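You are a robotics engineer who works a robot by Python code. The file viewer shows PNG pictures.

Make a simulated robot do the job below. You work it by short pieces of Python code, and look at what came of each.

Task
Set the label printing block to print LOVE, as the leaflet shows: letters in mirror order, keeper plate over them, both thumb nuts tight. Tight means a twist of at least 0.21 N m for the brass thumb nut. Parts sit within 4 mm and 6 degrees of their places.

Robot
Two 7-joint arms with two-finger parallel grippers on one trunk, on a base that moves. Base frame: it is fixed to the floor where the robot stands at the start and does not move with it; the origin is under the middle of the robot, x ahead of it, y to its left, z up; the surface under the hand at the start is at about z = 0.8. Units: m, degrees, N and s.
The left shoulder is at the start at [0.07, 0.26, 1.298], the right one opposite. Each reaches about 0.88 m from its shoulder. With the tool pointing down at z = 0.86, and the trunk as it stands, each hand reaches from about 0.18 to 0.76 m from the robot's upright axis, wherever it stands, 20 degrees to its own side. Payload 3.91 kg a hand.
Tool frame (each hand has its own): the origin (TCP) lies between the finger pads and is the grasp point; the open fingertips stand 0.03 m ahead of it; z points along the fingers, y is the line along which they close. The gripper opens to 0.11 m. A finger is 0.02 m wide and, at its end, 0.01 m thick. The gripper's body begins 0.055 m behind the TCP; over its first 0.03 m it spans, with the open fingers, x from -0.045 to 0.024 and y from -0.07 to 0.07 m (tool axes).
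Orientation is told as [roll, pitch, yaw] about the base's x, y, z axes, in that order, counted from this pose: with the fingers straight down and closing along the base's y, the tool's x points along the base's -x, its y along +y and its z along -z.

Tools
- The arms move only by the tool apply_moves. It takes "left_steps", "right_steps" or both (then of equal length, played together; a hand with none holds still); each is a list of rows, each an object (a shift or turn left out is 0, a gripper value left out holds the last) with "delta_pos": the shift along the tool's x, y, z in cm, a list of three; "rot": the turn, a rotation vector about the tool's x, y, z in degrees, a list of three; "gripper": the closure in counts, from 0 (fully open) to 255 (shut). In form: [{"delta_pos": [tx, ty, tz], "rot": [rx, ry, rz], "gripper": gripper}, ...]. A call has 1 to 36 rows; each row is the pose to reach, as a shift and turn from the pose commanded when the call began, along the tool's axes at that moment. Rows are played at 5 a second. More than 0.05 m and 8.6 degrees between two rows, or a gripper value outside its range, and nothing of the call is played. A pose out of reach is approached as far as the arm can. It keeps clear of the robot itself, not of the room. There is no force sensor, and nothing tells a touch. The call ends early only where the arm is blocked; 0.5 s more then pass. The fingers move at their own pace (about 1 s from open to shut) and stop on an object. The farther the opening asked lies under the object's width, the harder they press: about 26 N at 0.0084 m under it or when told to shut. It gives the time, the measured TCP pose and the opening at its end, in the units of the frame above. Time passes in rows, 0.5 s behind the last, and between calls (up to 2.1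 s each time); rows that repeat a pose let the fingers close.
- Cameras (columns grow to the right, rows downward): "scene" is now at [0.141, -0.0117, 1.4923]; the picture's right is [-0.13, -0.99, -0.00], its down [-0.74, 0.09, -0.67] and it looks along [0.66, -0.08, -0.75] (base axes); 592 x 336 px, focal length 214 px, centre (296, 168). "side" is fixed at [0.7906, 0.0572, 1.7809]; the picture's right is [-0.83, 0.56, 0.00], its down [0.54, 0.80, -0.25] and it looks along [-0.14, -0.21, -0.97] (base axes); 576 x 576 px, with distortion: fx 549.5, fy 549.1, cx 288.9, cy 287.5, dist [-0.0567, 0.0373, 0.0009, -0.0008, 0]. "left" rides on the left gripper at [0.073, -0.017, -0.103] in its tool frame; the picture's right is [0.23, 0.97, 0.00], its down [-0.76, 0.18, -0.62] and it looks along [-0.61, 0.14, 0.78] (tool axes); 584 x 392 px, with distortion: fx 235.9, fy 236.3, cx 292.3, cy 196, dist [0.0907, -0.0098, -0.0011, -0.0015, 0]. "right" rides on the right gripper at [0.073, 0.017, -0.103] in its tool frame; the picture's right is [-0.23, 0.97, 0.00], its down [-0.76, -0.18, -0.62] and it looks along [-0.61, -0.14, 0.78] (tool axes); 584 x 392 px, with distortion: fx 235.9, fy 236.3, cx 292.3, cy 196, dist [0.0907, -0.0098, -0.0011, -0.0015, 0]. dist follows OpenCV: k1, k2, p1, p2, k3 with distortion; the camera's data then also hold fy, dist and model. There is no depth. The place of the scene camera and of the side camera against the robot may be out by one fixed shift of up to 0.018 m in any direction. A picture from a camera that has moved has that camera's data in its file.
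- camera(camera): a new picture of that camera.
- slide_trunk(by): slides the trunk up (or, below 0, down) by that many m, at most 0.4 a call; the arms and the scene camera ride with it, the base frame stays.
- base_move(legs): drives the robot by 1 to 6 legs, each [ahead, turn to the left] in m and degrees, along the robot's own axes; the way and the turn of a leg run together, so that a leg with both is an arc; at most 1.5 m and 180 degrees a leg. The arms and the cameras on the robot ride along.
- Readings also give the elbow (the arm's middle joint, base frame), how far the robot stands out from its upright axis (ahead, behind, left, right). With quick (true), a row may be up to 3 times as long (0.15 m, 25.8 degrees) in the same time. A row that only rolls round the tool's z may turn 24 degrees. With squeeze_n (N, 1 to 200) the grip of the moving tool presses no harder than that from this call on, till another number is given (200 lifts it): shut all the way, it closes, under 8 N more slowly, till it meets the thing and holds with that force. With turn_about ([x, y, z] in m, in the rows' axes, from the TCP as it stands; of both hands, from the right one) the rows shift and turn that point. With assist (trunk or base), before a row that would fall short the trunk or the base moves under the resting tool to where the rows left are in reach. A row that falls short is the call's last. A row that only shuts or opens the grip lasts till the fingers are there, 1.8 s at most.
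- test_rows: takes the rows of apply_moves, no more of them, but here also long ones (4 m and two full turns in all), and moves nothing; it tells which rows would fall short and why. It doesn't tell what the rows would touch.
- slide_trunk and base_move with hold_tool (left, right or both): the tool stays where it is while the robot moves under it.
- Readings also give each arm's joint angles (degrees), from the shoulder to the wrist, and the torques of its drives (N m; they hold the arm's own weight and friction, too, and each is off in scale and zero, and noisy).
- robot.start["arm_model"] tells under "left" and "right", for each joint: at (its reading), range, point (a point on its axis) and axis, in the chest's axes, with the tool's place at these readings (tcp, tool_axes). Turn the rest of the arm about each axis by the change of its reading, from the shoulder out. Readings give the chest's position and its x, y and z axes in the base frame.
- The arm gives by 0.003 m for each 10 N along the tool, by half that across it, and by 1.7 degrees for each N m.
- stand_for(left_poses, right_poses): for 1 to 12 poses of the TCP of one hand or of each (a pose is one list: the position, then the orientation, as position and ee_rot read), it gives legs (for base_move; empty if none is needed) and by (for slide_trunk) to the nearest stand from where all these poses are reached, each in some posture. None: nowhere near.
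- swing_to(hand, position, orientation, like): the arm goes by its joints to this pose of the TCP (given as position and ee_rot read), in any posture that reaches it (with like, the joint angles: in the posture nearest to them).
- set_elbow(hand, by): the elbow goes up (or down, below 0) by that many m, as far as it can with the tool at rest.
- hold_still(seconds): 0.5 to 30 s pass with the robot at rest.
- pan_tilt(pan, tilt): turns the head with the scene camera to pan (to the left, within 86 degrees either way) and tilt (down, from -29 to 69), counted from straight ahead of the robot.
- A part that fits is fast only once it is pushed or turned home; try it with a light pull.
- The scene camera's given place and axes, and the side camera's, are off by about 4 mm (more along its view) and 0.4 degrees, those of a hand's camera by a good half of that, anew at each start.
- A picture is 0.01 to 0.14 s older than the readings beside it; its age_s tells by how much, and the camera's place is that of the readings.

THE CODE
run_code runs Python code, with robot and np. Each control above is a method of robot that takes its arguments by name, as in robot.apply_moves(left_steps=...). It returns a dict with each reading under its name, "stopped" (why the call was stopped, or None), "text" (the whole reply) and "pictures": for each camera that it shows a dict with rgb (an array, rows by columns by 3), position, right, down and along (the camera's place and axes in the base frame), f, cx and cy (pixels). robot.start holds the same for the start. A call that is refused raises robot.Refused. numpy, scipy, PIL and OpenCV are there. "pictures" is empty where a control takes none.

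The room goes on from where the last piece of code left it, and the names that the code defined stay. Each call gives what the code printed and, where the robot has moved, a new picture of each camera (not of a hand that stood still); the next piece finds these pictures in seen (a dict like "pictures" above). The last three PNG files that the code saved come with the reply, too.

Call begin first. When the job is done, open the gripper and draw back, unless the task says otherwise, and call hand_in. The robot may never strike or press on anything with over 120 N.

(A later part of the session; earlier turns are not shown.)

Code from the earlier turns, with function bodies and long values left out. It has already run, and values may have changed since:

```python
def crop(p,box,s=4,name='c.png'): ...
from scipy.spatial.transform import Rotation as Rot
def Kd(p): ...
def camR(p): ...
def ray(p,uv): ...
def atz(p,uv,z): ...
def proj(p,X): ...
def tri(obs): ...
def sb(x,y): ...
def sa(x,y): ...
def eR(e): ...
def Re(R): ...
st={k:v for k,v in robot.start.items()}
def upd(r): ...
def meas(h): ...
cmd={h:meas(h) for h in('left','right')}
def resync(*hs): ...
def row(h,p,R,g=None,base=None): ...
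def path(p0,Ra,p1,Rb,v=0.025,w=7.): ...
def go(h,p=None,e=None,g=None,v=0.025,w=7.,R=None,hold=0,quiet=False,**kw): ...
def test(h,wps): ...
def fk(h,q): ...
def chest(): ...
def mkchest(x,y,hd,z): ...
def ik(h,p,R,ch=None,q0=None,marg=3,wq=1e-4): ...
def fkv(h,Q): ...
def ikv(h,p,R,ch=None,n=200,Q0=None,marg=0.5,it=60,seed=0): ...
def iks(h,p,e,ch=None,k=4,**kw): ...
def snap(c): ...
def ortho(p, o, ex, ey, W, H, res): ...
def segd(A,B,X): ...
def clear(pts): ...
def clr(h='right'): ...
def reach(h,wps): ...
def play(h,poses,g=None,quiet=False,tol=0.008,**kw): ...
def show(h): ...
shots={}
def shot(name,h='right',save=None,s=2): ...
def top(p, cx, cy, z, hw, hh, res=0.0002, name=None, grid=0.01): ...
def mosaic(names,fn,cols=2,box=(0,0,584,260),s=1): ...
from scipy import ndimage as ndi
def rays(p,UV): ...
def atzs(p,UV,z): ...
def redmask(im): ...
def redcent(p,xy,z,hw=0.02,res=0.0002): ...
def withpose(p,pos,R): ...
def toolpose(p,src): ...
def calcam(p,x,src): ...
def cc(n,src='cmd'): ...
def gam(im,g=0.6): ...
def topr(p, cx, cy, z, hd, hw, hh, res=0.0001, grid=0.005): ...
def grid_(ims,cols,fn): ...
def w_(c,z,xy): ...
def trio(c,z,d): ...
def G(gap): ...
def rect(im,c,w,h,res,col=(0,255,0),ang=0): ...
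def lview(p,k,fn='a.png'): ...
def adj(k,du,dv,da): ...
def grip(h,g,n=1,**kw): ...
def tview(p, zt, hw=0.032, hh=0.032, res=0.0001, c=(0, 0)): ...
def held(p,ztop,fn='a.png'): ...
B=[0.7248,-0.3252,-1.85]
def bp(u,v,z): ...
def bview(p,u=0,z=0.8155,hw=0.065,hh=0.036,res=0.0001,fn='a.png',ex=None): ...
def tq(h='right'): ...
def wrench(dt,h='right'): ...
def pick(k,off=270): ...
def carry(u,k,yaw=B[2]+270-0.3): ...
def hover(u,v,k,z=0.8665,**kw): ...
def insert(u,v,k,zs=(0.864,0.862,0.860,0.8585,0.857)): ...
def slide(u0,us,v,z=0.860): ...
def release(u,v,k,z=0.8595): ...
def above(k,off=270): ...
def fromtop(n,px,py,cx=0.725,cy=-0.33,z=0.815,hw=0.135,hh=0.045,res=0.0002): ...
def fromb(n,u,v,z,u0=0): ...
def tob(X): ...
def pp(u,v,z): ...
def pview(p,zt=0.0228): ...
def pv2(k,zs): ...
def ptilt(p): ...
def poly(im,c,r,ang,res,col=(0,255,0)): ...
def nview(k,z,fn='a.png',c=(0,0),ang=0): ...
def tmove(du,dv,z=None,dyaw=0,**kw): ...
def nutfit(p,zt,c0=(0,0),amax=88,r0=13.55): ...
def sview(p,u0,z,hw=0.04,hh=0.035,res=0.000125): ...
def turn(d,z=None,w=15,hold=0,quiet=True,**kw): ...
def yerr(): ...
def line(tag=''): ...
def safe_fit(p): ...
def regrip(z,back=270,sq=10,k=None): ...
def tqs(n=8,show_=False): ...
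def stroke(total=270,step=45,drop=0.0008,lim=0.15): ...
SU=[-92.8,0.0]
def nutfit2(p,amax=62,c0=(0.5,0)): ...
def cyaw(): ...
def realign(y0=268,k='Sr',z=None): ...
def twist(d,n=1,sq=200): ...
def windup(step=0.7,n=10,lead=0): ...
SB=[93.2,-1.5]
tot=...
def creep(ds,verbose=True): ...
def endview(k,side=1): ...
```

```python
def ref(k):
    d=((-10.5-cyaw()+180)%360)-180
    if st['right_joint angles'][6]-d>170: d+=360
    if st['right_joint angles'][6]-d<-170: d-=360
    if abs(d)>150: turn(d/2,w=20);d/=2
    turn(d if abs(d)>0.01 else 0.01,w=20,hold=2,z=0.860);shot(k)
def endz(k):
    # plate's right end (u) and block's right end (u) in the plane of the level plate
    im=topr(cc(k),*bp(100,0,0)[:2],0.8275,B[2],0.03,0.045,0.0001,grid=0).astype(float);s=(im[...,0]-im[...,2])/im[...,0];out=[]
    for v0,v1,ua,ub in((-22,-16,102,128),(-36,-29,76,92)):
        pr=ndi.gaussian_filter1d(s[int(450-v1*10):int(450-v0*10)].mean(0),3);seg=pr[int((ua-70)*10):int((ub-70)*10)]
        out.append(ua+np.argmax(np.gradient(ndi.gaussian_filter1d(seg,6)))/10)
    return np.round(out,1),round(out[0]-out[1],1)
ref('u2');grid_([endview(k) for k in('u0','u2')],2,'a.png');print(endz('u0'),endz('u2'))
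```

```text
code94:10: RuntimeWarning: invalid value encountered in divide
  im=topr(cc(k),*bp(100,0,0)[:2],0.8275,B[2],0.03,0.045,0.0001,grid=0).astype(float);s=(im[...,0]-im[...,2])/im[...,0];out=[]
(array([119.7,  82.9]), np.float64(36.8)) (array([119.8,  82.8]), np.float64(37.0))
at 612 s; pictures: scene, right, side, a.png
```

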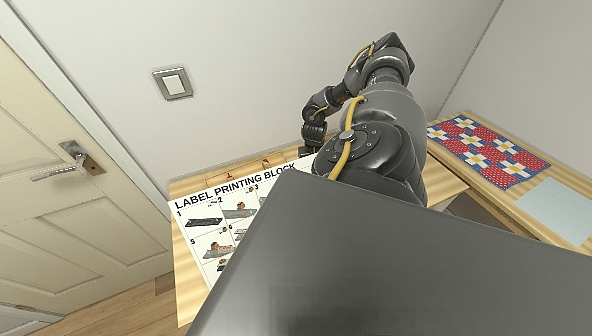

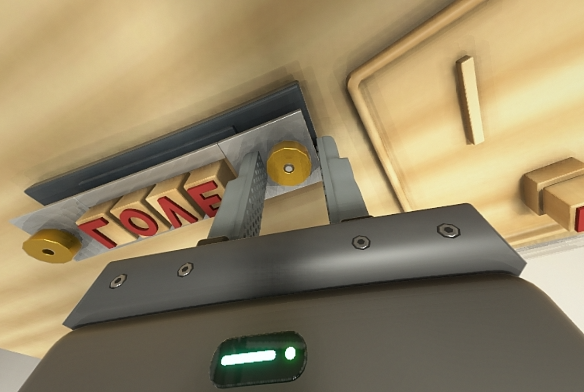

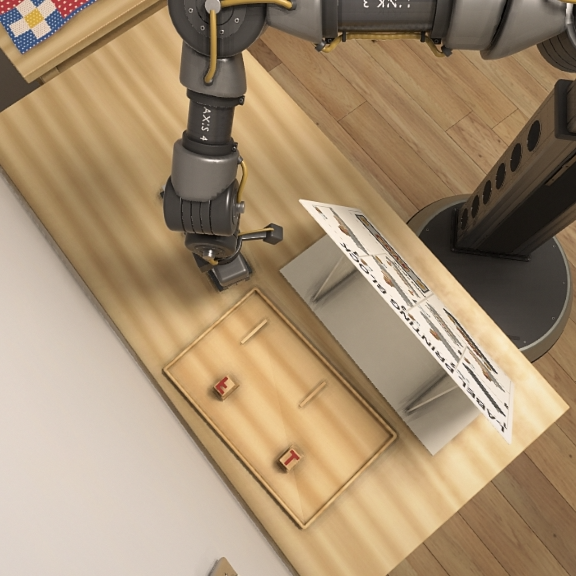

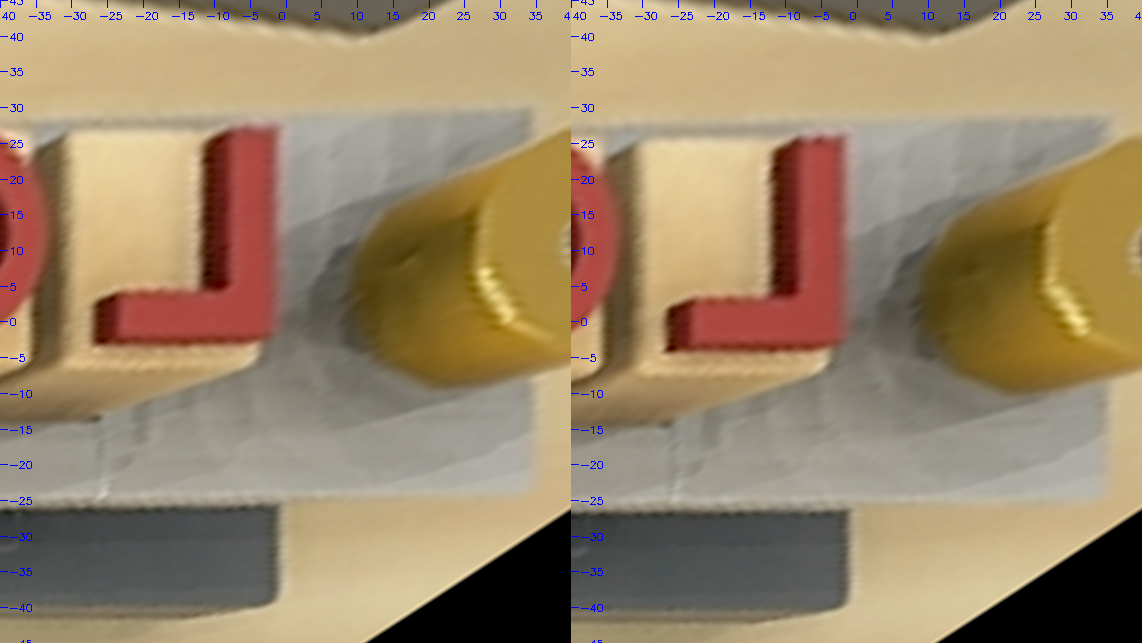

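```python
realign(-10,k='u1',z=0.859)
grip('right',G(0.0305));grip('right',255,3,squeeze_n=18)
for i in range(12):
    turn(20,w=10);print(20*(i+1),tq()[6],round(yerr(),2),st['right_finger_gap'],st['right_position'][2],nutfit2(shot('St')))
grip('right',G(0.035),2);ref('u3');print(endz('u3'));grid_([endview(k) for k in('u0','u3')],2,'a.png')
```

```text
nut angle mod 30: 2.68 (array([ 0.41, -0.3 ,  0.79]), np.float64(0.21)) [0.7299, -0.2316, 0.8609]
gap 0.0306 t 613.8
gap 0.0263 t 614.8
20 -0.01 0.11 0.0254 0.8616 (array([ 1.46, -0.04, -7.67]), np.float64(0.12))
40 0.03 -0.09 0.0254 0.8617 (array([ 1.44, -0.06, -6.42]), np.float64(0.1))
60 -0.08 0.11 0.0254 0.8617 (array([ 1.43,  0.02, -6.64]), np.float64(0.07))
80 -0.07 0.11 0.0254 0.8618 (array([ 1.47,  0.11, -6.55]), np.float64(0.1))
100 -0.12 0.01 0.0254 0.8618 (array([ 2.  ,  0.05, -2.57]), np.float64(0.38))
120 0.01 0.11 0.0254 0.8619 (array([ 2.26, -0.39, -3.2 ]), np.float64(0.29))
140 -0.16 0.11 0.0254 0.8619 None
160 0.0 0.21 0.0254 0.862 None
180 0.02 0.11 0.0254 0.8612 (array([ 1.65, -0.07, -7.92]), np.float64(0.65))
200 -0.03 0.41 0.0254 0.8613 (array([ 1.35,  0.15, -7.67]), np.float64(0.12))
220 -0.07 0.01 0.0254 0.8613 (array([ 1.33,  0.11, -7.84]), np.float64(0.13))
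240 -0.06 0.41 0.0254 0.8614 (array([ 1.45, -0.02, -7.46]), np.float64(0.08))
gap 0.035 t 625.4
(array([118.2,  83.9]), np.float64(34.3))
at 629 s; pictures: scene, side, a.png
```

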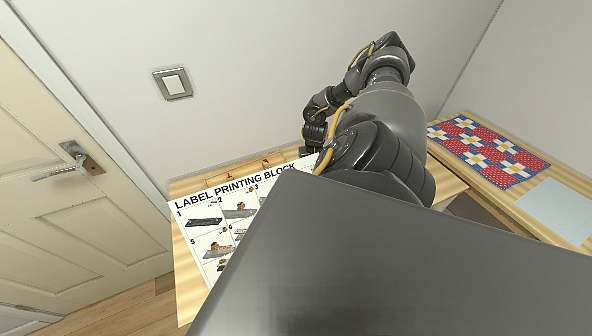

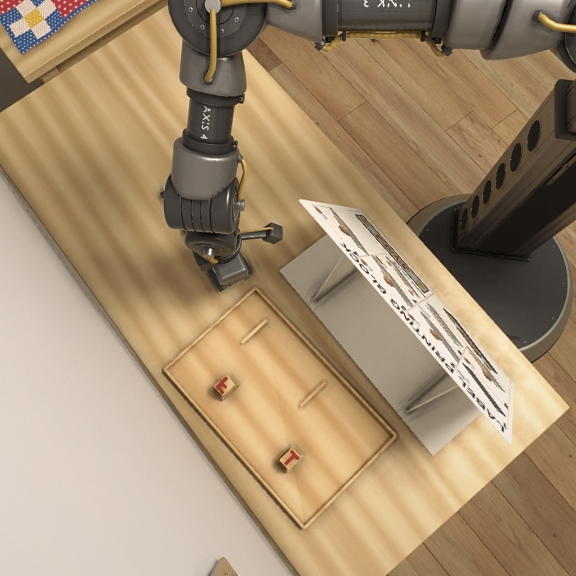

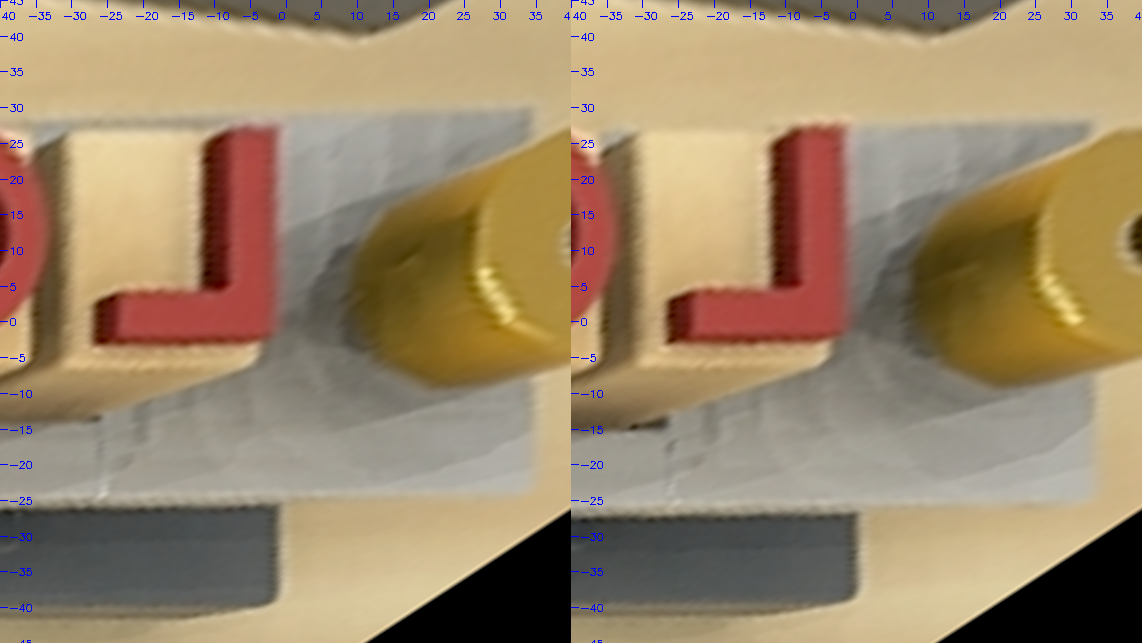

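```python
def unscrew(deg,z,sq=12):
    realign(-10,k='u1',z=z)
    grip('right',G(0.0305));grip('right',255,3,squeeze_n=sq)
    n=int(np.ceil(deg/60))
    for i in range(n): turn(deg/n,z=z+deg/360*0.001*(i+1)/n)
    print('  ',tq()[6],st['right_finger_gap'],nutfit2(shot('St')));grip('right',G(0.035),2)
unscrew(240,0.860);ref('u4');print(endz('u4'))
unscrew(180,0.8605);ref('u5');print(endz('u5'));grid_([endview(k) for k in('u4','u5')],2,'a.png')
```

```text
nut angle mod 30: 23.23 (array([ 1.11, -0.03, -1.1 ]), np.float64(0.3)) [0.729, -0.2335, 0.8622]
gap 0.0307 t 630.5
gap 0.0274 t 631.5
   -0.03 0.0274 (array([ 1.02, -0.05,  0.33]), np.float64(0.06))
gap 0.0355 t 637.1
(array([111.1,  82.7]), np.float64(28.4))
nut angle mod 30: 25.20 (array([ 0.58,  0.13, -0.22]), np.float64(0.29)) [0.7285, -0.2339, 0.8629]
gap 0.0305 t 642.4
gap 0.0265 t 643.6
   -0.01 0.0264 (array([ 2.8 , -0.8 ,  0.74]), np.float64(0.06))
gap 0.0357 t 648.3
(array([108.8,  82.7]), np.float64(26.1))
at 651 s; pictures: scene, side, a.png
```

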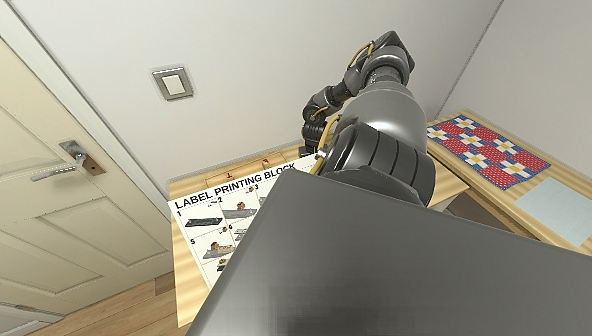

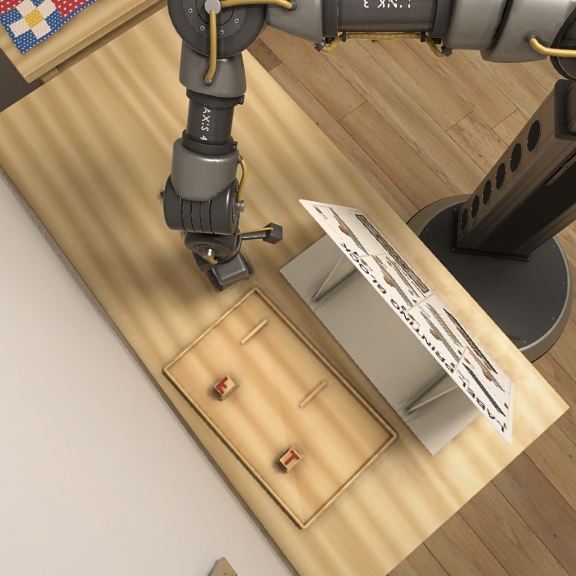

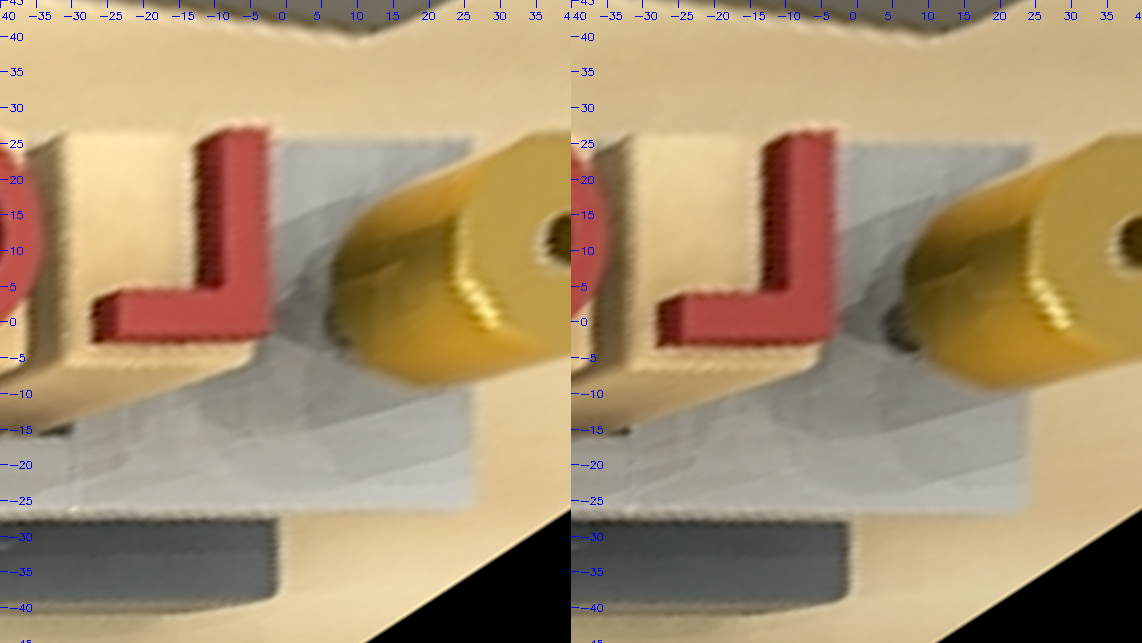

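```python
tmove(0,0,0.905,v=0.012,quiet=True)
go('right',bp(0,0,0.91),(0,0,100),w=8.4,quiet=True)
go('right',bp(60,0,0.91),(0,0,200),w=8.4,quiet=True)
go('right',bp(*SB,0.90),(0,0,268),w=8.4)
go('right',bp(*SB,0.882),v=0.008,hold=3)
p=shot('Sb5');nview(p,0.8445);print(nutfit(p,0.882-0.8445))
```

```text
right t 660.8 p [0.723, -0.4184, 0.9003] e [-0.2, 0.0, -91.8] gap 0.0357 q [ -26  104  -68   81    5   21 -123] clr 0.19 err mm [ 2.7 -0.1  0.3] deg [0.01 0.2  0.2 ]
right t 662.0 p [0.7229, -0.4191, 0.884] e [-0.1, 0.0, -91.9] gap 0.0357 q [ -26  101  -66   78    2   21 -124] clr 0.182 err mm [ 2.6 -0.8  2. ] deg [0.  0.1 0.1]
(array([-0.49, -0.22,  2.58]), np.float64(0.07))
at 662 s; pictures: scene, right, side, a.png
```

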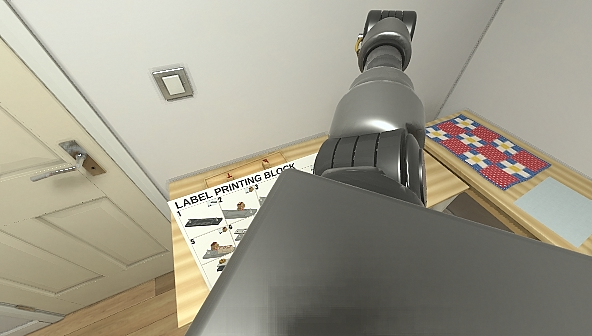

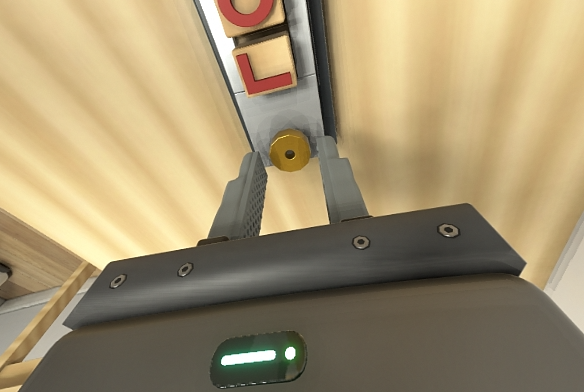

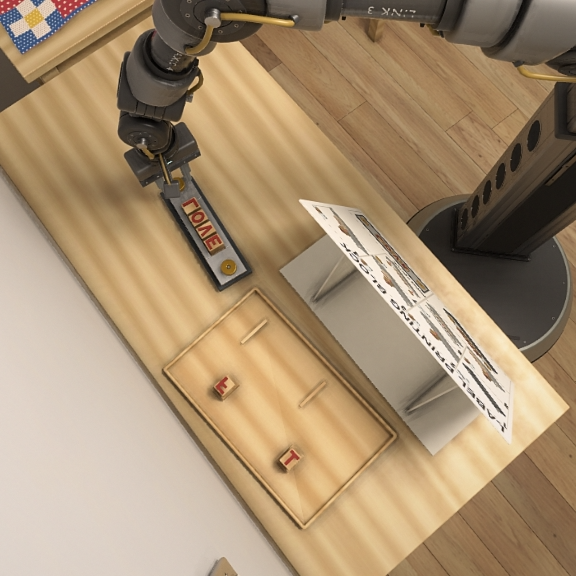

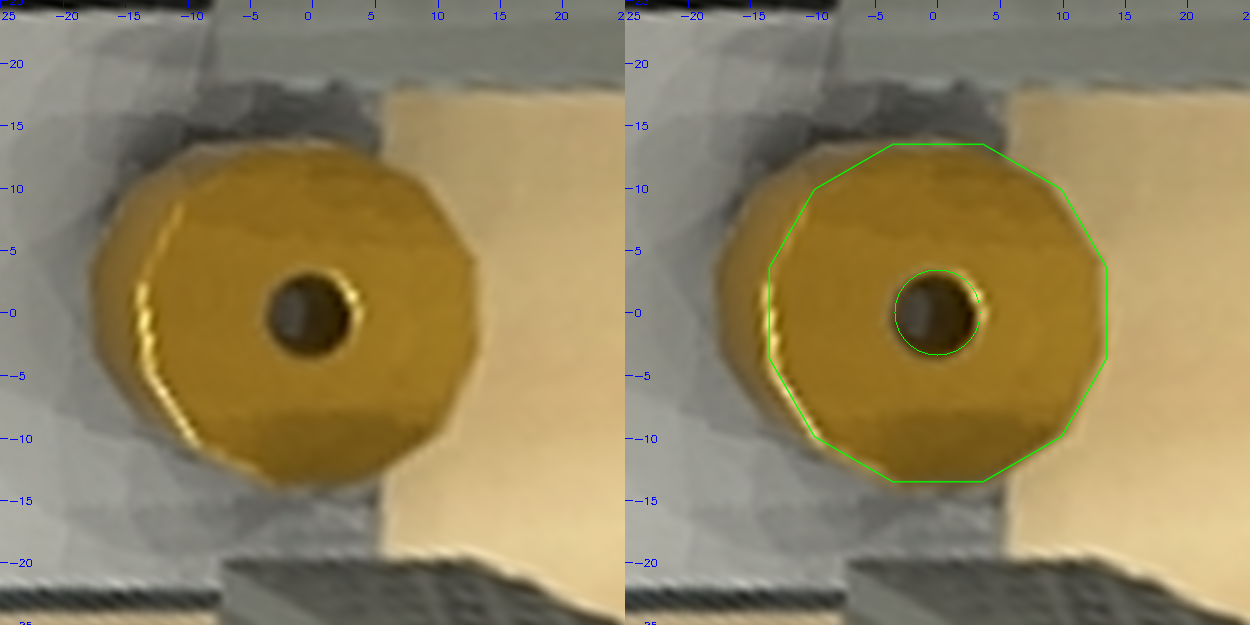

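```python
tmove(0,0,0.8655,2.6,v=0.005,hold=2);print(safe_fit(shot('Sb6')))
grip('right',G(0.0305));grip('right',255,3,squeeze_n=14)
tmove(0,0,0.8642,hold=1,quiet=True);line()
for i in range(6):
    turn(-45,hold=1);line(-45*(i+1))
    if tq()[6]>0.25: break
nview('Sb7',0.8642-0.0215)
```

```text
right t 663.3 p [0.7224, -0.4196, 0.8677] e [-0.1, 0.2, -89.4] gap 0.0357 q [ -27   98  -63   76    0   21 -128] clr 0.177 err mm [ 2.1 -1.3  2.2] deg [0.2 0.1 0. ]
(array([-1.68,  0.4 ,  0.29]), np.float64(0.11))
gap 0.0306 t 663.9
gap 0.0263 t 665.1
 zc 0.8642 [0.7226, -0.4193, 0.8672] [0.3, -0.2, -89.4] yerr 0.00 gap 0.0263 tq567 [-0.05  0.02  0.  ] q7 -128.4 clr 0.176
-45 zc 0.8642 [0.721, -0.4189, 0.8676] [0.4, -0.1, -134.0] yerr 0.40 gap 0.0263 tq567 [-0.02 -0.05  0.13] q7 -85.4 clr 0.174
-90 zc 0.8642 [0.7208, -0.4185, 0.8674] [0.0, 0.1, -179.3] yerr 0.10 gap 0.0263 tq567 [ 0.3  -0.06 -0.06] q7 -41.4 clr 0.175
-135 zc 0.8642 [0.723, -0.4183, 0.8672] [-0.1, 0.0, 135.7] yerr 0.10 gap 0.0263 tq567 [ 0.05 -0.36  0.07] q7 2.3 clr 0.175
-180 zc 0.8642 [0.7235, -0.4181, 0.867] [0.0, 0.0, 90.4] yerr -0.20 gap 0.0263 tq567 [-0.16 -0.01 -0.1 ] q7 46.6 clr 0.174
-225 zc 0.8642 [0.7237, -0.42, 0.867] [-0.1, 0.1, 45.8] yerr 0.20 gap 0.0263 tq567 [-0.25  0.35  0.08] q7 90.5 clr 0.176
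-270 zc 0.8642 [0.7239, -0.4204, 0.8669] [-0.2, -0.1, 0.6] yerr -0.00 gap 0.0262 tq567 [-0.09  0.47  0.12] q7 134.6 clr 0.176
at 672 s; pictures: scene, right, side, a.png
```

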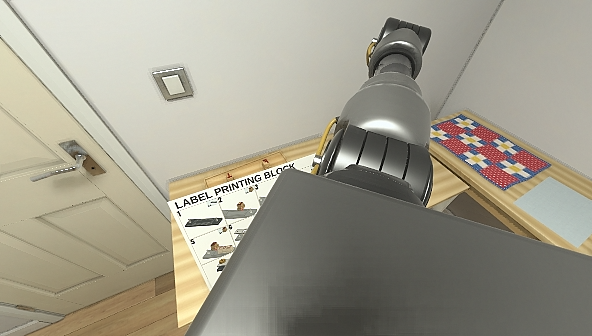

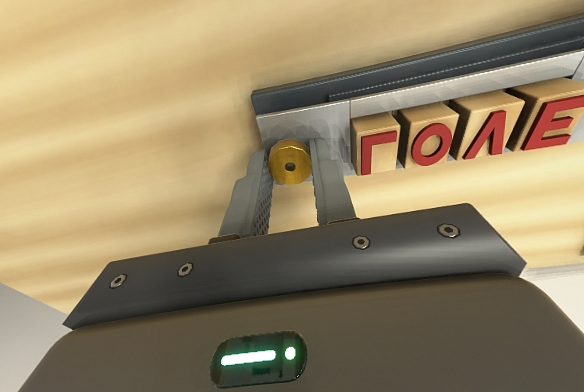

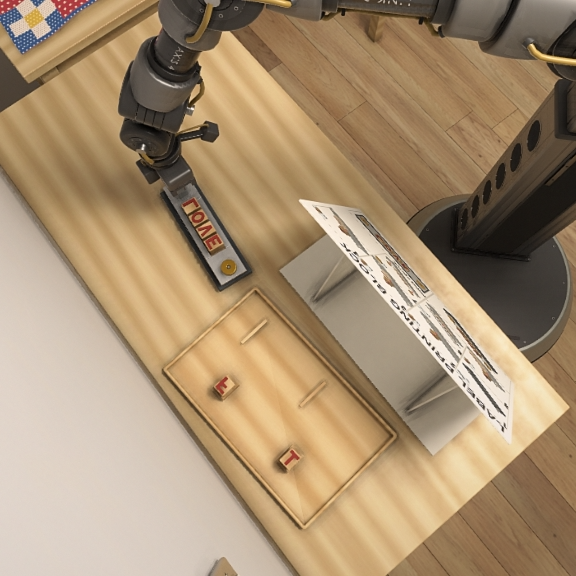

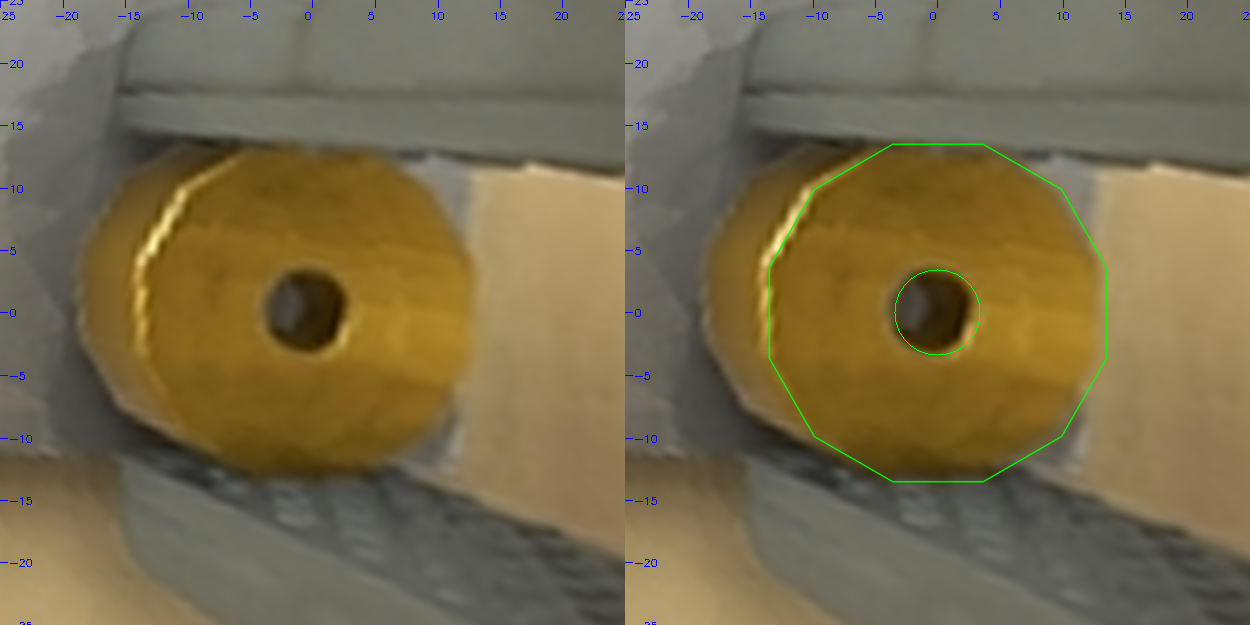

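```python
def center_back(total=270):
    # open hand turns back; fit nut centre = R*d + (bias_u,0)
    if st['right_finger_gap']<0.034: grip('right',G(0.035),2)
    A=[];b=[]
    for i in range(4):
        turn(total/3 if i else 0.01,w=20,hold=2);f=safe_fit(shot('Sr'))
        if f is None or f[1]>0.33: continue
        R=cmd['right'][1];A+=[[-R[0,0],-R[1,0],1],[R[0,1],R[1,1],0]];b+=list(f[0][:2])
    x=np.linalg.lstsq(np.array(A),np.array(b),rcond=None)[0];print('offset xy, u bias',x.round(2),len(b)//2);return x
x=center_back();p=cmd['right'][0]+np.r_[x[:2]/1000*0.8,0];go('right',p,quiet=True);print(tob(p))
def restroke(z,sq=10,**kw):
    realign(268,z=z)
    upd(robot.apply_moves(right_steps=[{'gripper':G(0.0305)}]));upd(robot.apply_moves(right_steps=[{'gripper':255}]*3,squeeze_n=sq))
    return stroke(**kw)
def realign(y0=268,k='Sr',z=None):
    if st['right_finger_gap']<0.034: upd(robot.apply_moves(right_steps=[{'gripper':G(0.035)}]*2))
    def to(d,z=None):
        if st['right_joint angles'][6]-d>168: d+=360
        if st['right_joint angles'][6]-d<-168: d-=360
        if abs(d)>150: turn(d/2,w=20);d/=2
        turn(d if abs(d)>0.01 else 0.01,w=20,hold=2,z=z)
    d=((y0-cyaw()+180)%360)-180
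    if abs(d)>20: to(d,z)
    f=safe_fit(shot(k));to(f[0][2],z);f=safe_fit(shot(k))
    print('nut angle mod 30: %.2f'%((cyaw()+f[0][2])%30),f,st['right_position']);return f
for k in range(3):
    r=restroke(cmd['right'][0][2]-(0 if k==0 else 0),drop=0.0009)
    if r[1]: break
nview('Sb8',cmd['right'][0][2]-0.0215)
```

```text
gap 0.0356 t 672.9
offset xy, u bias [ 0.3  -0.24  0.3 ] 4
[ 93.4  -1.3 864.2]
nut angle mod 30: 0.14 (array([ 0.37,  0.28, -0.03]), np.float64(0.12)) [0.7222, -0.4187, 0.8662]
end zc 0.8633 [0.7229, -0.4187, 0.8647] [-0.2, -0.1, 0.2] yerr 0.03 gap 0.0263 tq567 [ 0.12 -0.55 -0.06] q7 135.1 clr 0.175
[0.05, 0.04, 0.12, 0.03, -0.11, -0.06]
nut angle mod 30: 29.01 (array([0.07, 0.57, 0.09]), np.float64(0.11)) [0.721, -0.4191, 0.8661]
end zc 0.8624 [0.7229, -0.4202, 0.8639] [-0.4, 0.0, -1.1] yerr -0.02 gap 0.0268 tq567 [ 0.15  0.22 -0.03] q7 136.4 clr 0.175
[0.03, 0.1, 0.0, 0.05, 0.01, -0.03]
nut angle mod 30: 27.96 (array([1.36, 0.45, 0.16]), np.float64(0.15)) [0.7218, -0.4185, 0.8638]
end zc 0.8615 [0.7223, -0.4194, 0.8629] [-0.2, 0.0, -2.0] yerr 0.20 gap 0.0268 tq567 [ 0.28 -0.09 -0.04] q7 137.6 clr 0.175
[-0.03, -0.04, 0.02, 0.02, 0.03, -0.04]
at 716 s; pictures: scene, right, side, a.png
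```

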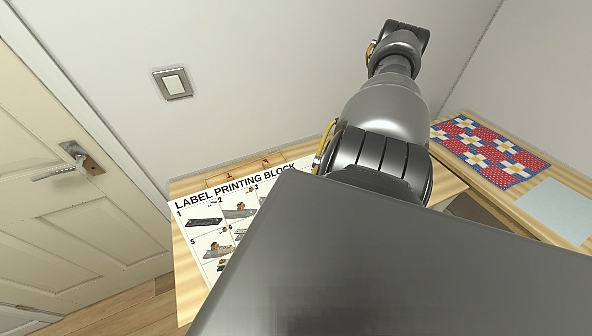

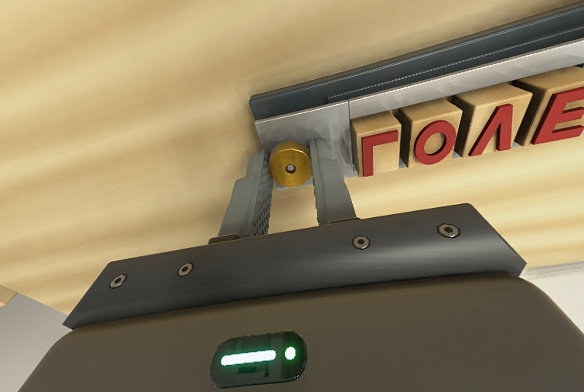

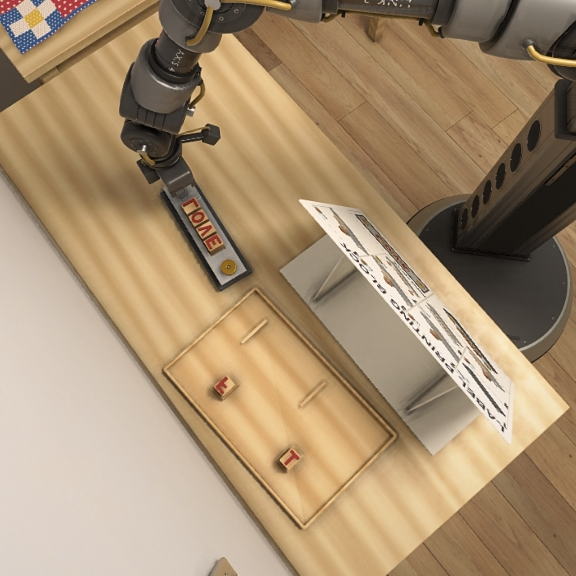

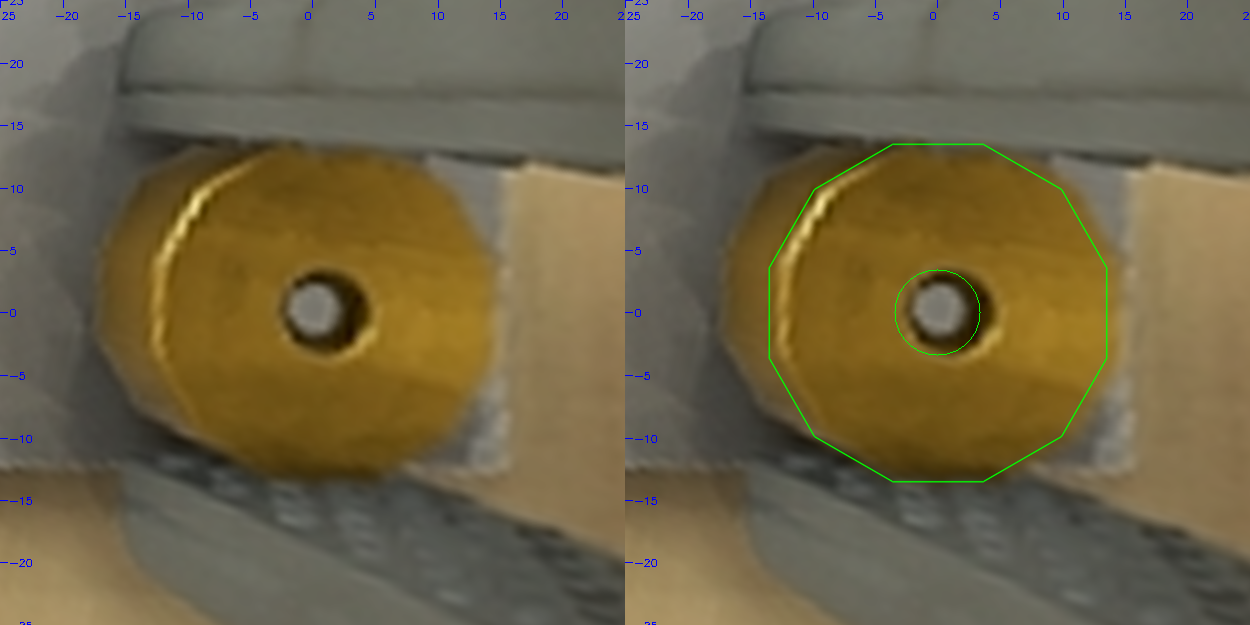

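```python
cnt={'a':1145.,'b':1078.}
def fine(key,deg,z,sq=14,step=20,y0=268,slip=4.):
    realign(y0,z=z)
    upd(robot.apply_moves(right_steps=[{'gripper':G(0.0305)}]));upd(robot.apply_moves(right_steps=[{'gripper':255}]*3,squeeze_n=sq))
    out=[];tot=0;a=0
    while tot<deg-0.1:
        turn(-step,w=10);tot+=step;v=float(tq()[6]);f=nutfit2(shot('St'))
        ok=f is not None and f[1]<0.2
        if ok: a=float(f[0][2])
        out.append((tot,v,a if ok else None,st['right_finger_gap']))
        if ok and abs(a)>slip: break
    cnt[key]+=tot-a
    for o in out: print('  ',o)
    print(cnt,st['right_position']);return a
fine('b',260,0.8612)
```

```text
nut angle mod 30: 27.09 (array([ 0.33, -0.58, -0.28]), np.float64(0.17)) [0.7237, -0.4201, 0.8624]
   (20, 0.08, -0.33, 0.0263)
   (40, -0.04, -0.63, 0.0263)
   (60, -0.06, -1.25, 0.0263)
   (80, -0.04, -0.39, 0.0263)
   (100, 0.0, -2.01, 0.0263)
   (120, 0.05, None, 0.0263)
   (140, -0.01, -4.1, 0.0263)
{'a': 1145.0, 'b': 1222.1} [0.7228, -0.4191, 0.8641]
at 730 s; pictures: scene, right, side
```

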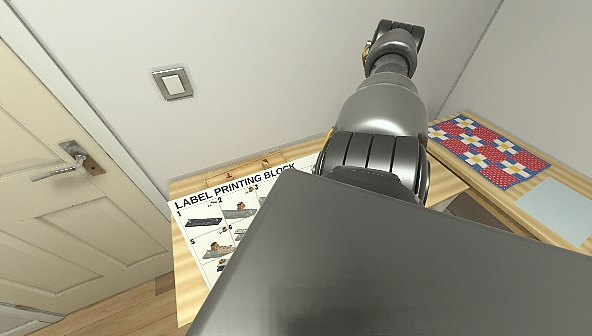

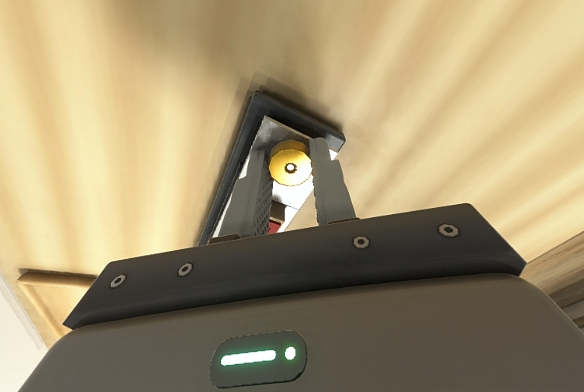

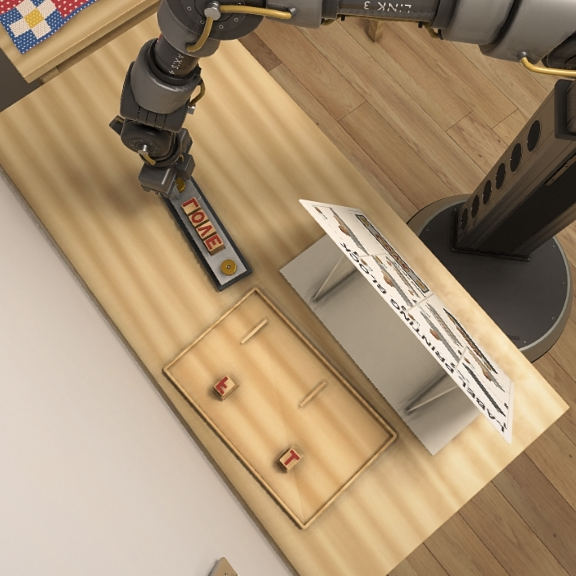

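```python
cnt['b']=1218.
def fine(key,deg,z,sq=14,step=20,y0=268,slip=4.):
    realign(y0,z=z)
    upd(robot.apply_moves(right_steps=[{'gripper':G(0.0305)}]));upd(robot.apply_moves(right_steps=[{'gripper':255}]*3,squeeze_n=sq))
    out=[];tot=0;a=0
    while tot<deg-0.1:
        turn(-step,w=10);tot+=step;v=float(tq()[6]);f=nutfit2(shot('St'))
        ok=f is not None and f[1]<0.2 and not 105<cyaw()%360<185
        if ok: a=float(f[0][2])
        out.append((tot,v,a if ok else None,st['right_finger_gap']))
        if ok and abs(a)>slip: break
    cnt[key]+=tot-a
    print(out);print(cnt,st['right_position']);return a
SB=list(tob(cmd['right'][0])[:2]);SA=[-92.8,0.0]
def goto(S_,z):
    if st['right_finger_gap']<0.034: upd(robot.apply_moves(right_steps=[{'gripper':G(0.035)}]*2))
    tmove(0,0,0.895,v=0.012,quiet=True)
    d=((268-cyaw()+180)%360)-180
    if st['right_joint angles'][6]-d>168: d+=360
    if abs(d)>150: turn(d/2,w=20);d/=2
    if abs(d)>1: turn(d,w=20)
    go('right',bp(*S_,0.895),quiet=True);go('right',bp(*S_,0.875),v=0.01,hold=2,quiet=True)
    f=nutfit(shot('Sg'),0.875-0.839);print('above',f,clr());assert np.abs(f[0][:2]).max()<2.5
    go('right',bp(*S_,z),v=0.005,quiet=True)
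fine('b',120,0.8608,y0=285)
goto(SA,0.861);fine('a',100,0.861,y0=285);fine('a',100,0.8608,y0=285)
```

```text
nut angle mod 30: 5.46 (array([ 0.68, -0.3 ,  0.1 ]), np.float64(0.19)) [0.7231, -0.4187, 0.8636]
[(20, 0.02, 0.69, 0.0265), (40, -0.06, 7.3, 0.0255)]
{'a': 1145.0, 'b': 1250.7} [0.7229, -0.4187, 0.8637]
above (array([ 1.67,  0.29, -1.85]), np.float64(0.23)) 0.074
nut angle mod 30: 25.96 (array([ 1.3 , -0.17, -0.28]), np.float64(0.19)) [0.7295, -0.2336, 0.8615]
[(20, -0.03, 7.8, 0.0254)]
{'a': 1157.2, 'b': 1250.7} [0.7285, -0.2338, 0.8618]
nut angle mod 30: 14.06 (array([ 0.95, -0.05,  0.26]), np.float64(0.23)) [0.7284, -0.233, 0.8639]
[(20, 0.02, -0.28, 0.0263), (40, -0.01, -0.84, 0.0263), (60, -0.03, -1.79, 0.0263), (80, 0.11, -3.58, 0.0263), (100, 0.1, None, 0.0263)]
{'a': 1260.78, 'b': 1250.7} [0.7291, -0.2329, 0.8636]
at 758 s; pictures: scene, right, side
```

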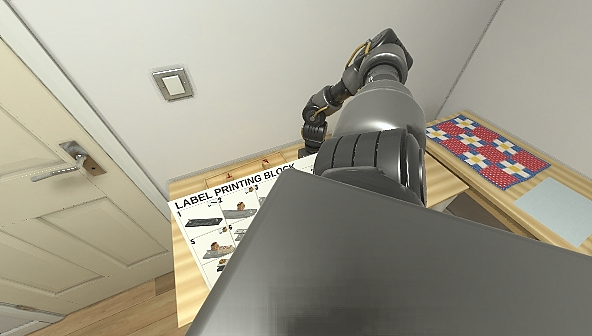

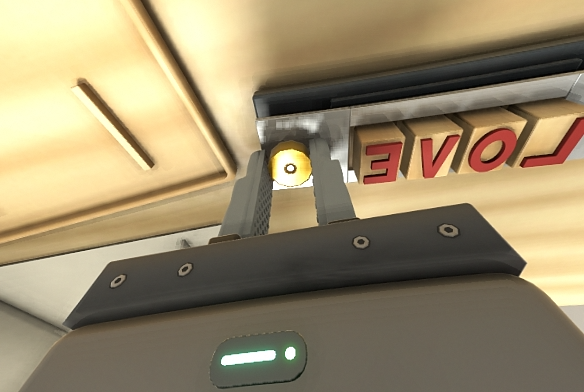

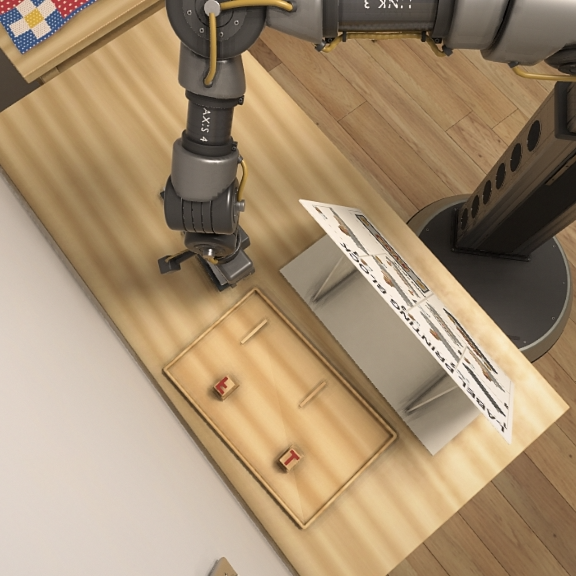

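```python
cnt['a']=1257.
def fine(key,deg,z,sq=16,step=12,y0=295):
    realign(y0,z=z)
    upd(robot.apply_moves(right_steps=[{'gripper':G(0.0305)}]));upd(robot.apply_moves(right_steps=[{'gripper':255}]*3,squeeze_n=sq))
    out=[];tot=0;a=0;slipped=False
    while tot<deg-0.1:
        turn(-step,w=12.1);tot+=step;v=float(tq()[6]);f=nutfit2(shot('St'))
        ok=f is not None and f[1]<0.2
        if ok: a=float(f[0][2]);a=a+30 if a<-6 else a
        out.append((tot,v,round(a,1) if ok else None,st['right_finger_gap']))
        if ok and a>9.5: slipped=True;break
    cnt[key]+=tot-a
    print(out);print(cnt,'mean tq %.3f'%np.mean([o[1] for o in out]),st['right_position']);return slipped
fine('a',60,0.8606)
goto(SB,0.8606);fine('b',84,0.8606,y0=285)
```

```text
nut angle mod 30: 2.74 (array([ 0.96, -0.73,  0.79]), np.float64(0.25)) [0.7301, -0.2336, 0.8616]
[(12, 0.01, 0.6, 0.0274), (24, 0.11, 0.5, 0.0274), (36, 0.04, 0.3, 0.0274), (48, 0.19, 0.5, 0.0274), (60, 0.14, 0.3, 0.0274)]
{'a': 1316.72, 'b': 1250.7} mean tq 0.098 [0.7287, -0.2325, 0.8626]
above (array([ 1.32, -0.05,  3.85]), np.float64(0.21)) 0.178
nut angle mod 30: 2.45 (array([1.12, 0.92, 0.17]), np.float64(0.18)) [0.722, -0.4189, 0.8638]
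[(12, 0.05, 0.6, 0.026), (24, 0.14, 0.3, 0.026), (36, 0.13, 0.3, 0.026), (48, 0.09, -0.1, 0.026), (60, 0.05, 0.2, 0.026), (72, 0.08, 0.5, 0.026), (84, 0.05, -0.2, 0.026)]
{'a': 1316.72, 'b': 1334.94} mean tq 0.084 [0.7234, -0.4186, 0.8633]
at 779 s; pictures: scene, right, side
```

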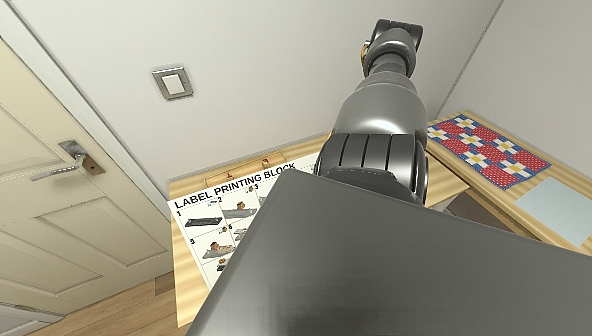

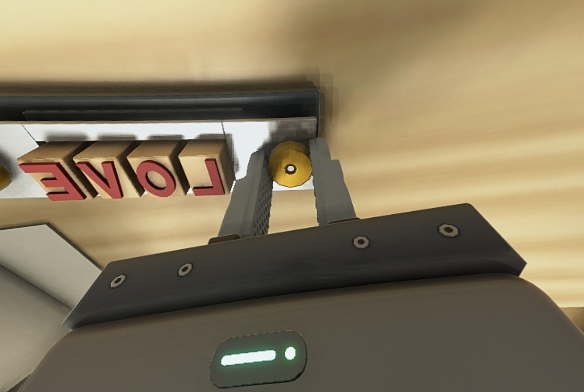

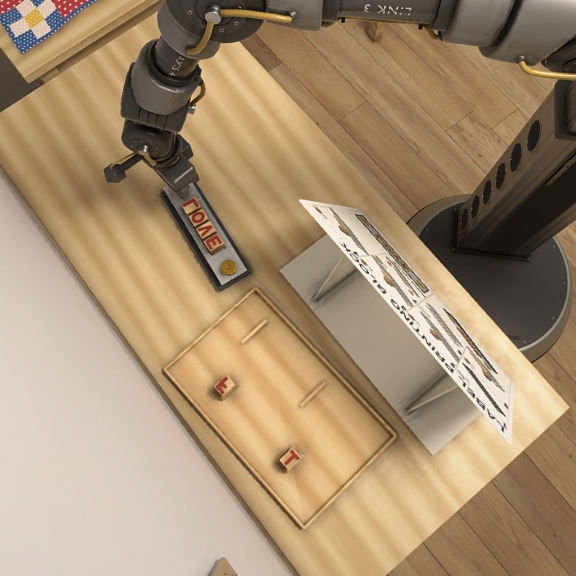

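```python
fine('b',48,0.8603,sq=200,y0=285)
goto(SA,0.8603);fine('a',96,0.8603,sq=200)
```

```text
nut angle mod 30: 8.19 (array([ 1.05, -0.64, -0.45]), np.float64(0.21)) [0.7235, -0.4189, 0.8622]
[(12, 0.06, 0.4, 0.026), (24, 0.11, 0.3, 0.026), (36, 0.1, 0.4, 0.026), (48, 0.18, 0.2, 0.026)]
{'a': 1316.72, 'b': 1382.72} mean tq 0.113 [0.7235, -0.4181, 0.8627]
above (array([1.32, 0.99, 4.09]), np.float64(0.2)) 0.072
nut angle mod 30: 2.48 (array([ 0.71, -1.66, -0.6 ]), np.float64(0.31)) [0.7312, -0.2329, 0.8627]
[(12, 0.15, -0.1, 0.0262), (24, 0.11, 0.1, 0.0262), (36, 0.25, 0.2, 0.0262), (48, 0.22, -0.6, 0.0262), (60, 0.26, -1.5, 0.0262), (72, 0.22, -1.4, 0.0262), (84, 0.24, -2.0, 0.0262), (96, 0.32, -2.1, 0.0262)]
{'a': 1414.8, 'b': 1382.72} mean tq 0.221 [0.7294, -0.2337, 0.8629]
at 801 s; pictures: scene, right, side
```

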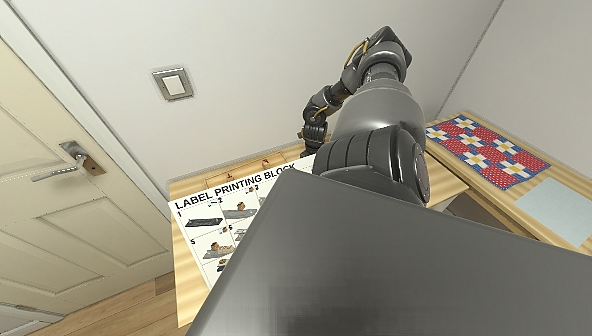

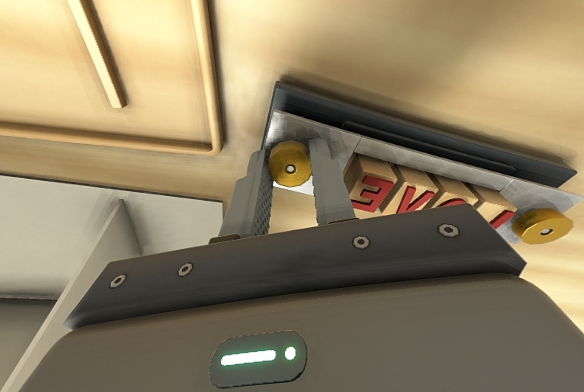

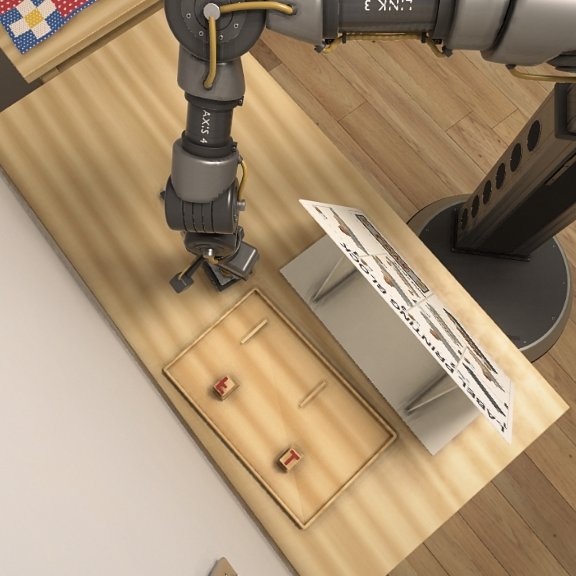

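```python
goto(SB,0.8603);fine('b',72,0.8603,sq=200,y0=285);print(tqs(5,True)[6])
```

```text
above (array([ 0.53, -0.15, -7.38]), np.float64(0.16)) 0.18
nut angle mod 30: 21.32 (array([ 1.83,  0.13, -0.36]), np.float64(0.17)) [0.7231, -0.419, 0.8611]
[(12, 0.2, -0.4, 0.027), (24, 0.2, -0.3, 0.027), (36, 0.26, -1.6, 0.027), (48, 0.2, -0.2, 0.027), (60, 0.24, -0.0, 0.027), (72, 0.24, -1.6, 0.027)]
{'a': 1414.8, 'b': 1456.33} mean tq 0.223 [0.7224, -0.4196, 0.8626]
[ 0.08  0.01 -0.02  0.17  0.09] 816.4
0.06599999999999999
at 816 s; pictures: scene, right, side
```

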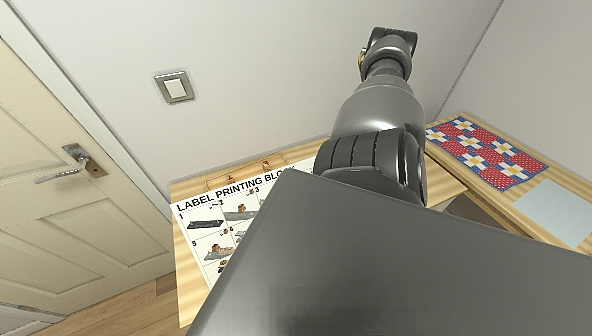

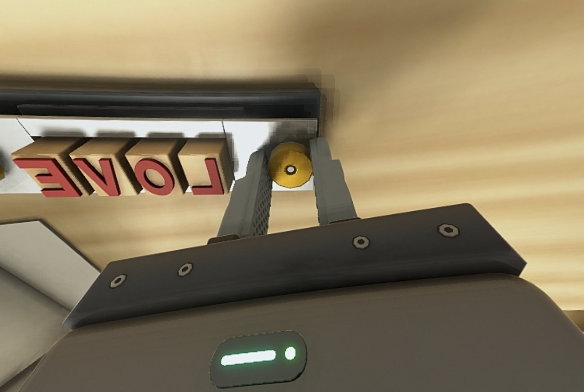

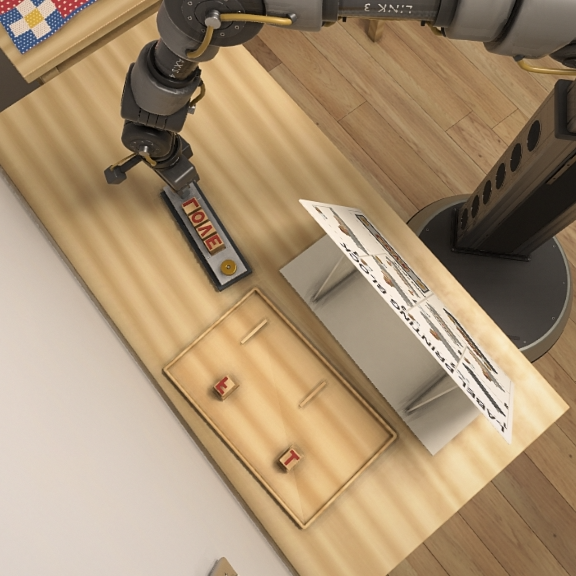

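```python
fine('b',36,0.8603,sq=200,y0=285)
goto(SA,0.8603);fine('a',72,0.8603,sq=200)
```

```text
nut angle mod 30: 8.40 (array([ 0.95, -1.15,  0.48]), np.float64(0.31)) [0.7238, -0.4188, 0.862]
[(12, 0.17, 9.5, 0.0265), (24, 0.14, 22.4, 0.0256)]
{'a': 1414.8, 'b': 1457.8899999999999} mean tq 0.155 [0.7226, -0.4185, 0.8636]
above (array([ 1.4 ,  0.02, -1.64]), np.float64(0.18)) 0.074
nut angle mod 30: 25.71 (array([ 1.54, -0.87, -1.76]), np.float64(0.25)) [0.729, -0.2337, 0.863]
[(12, 0.31, -0.3, 0.0259), (24, 0.36, -0.5, 0.0259), (36, 0.29, -0.5, 0.0259), (48, 0.47, 0.3, 0.026), (60, 0.19, 7.8, 0.0268), (72, 0.22, 19.7, 0.0272)]
{'a': 1467.11, 'b': 1457.8899999999999} mean tq 0.307 [0.7289, -0.2335, 0.8615]
at 837 s; pictures: scene, right, side
```

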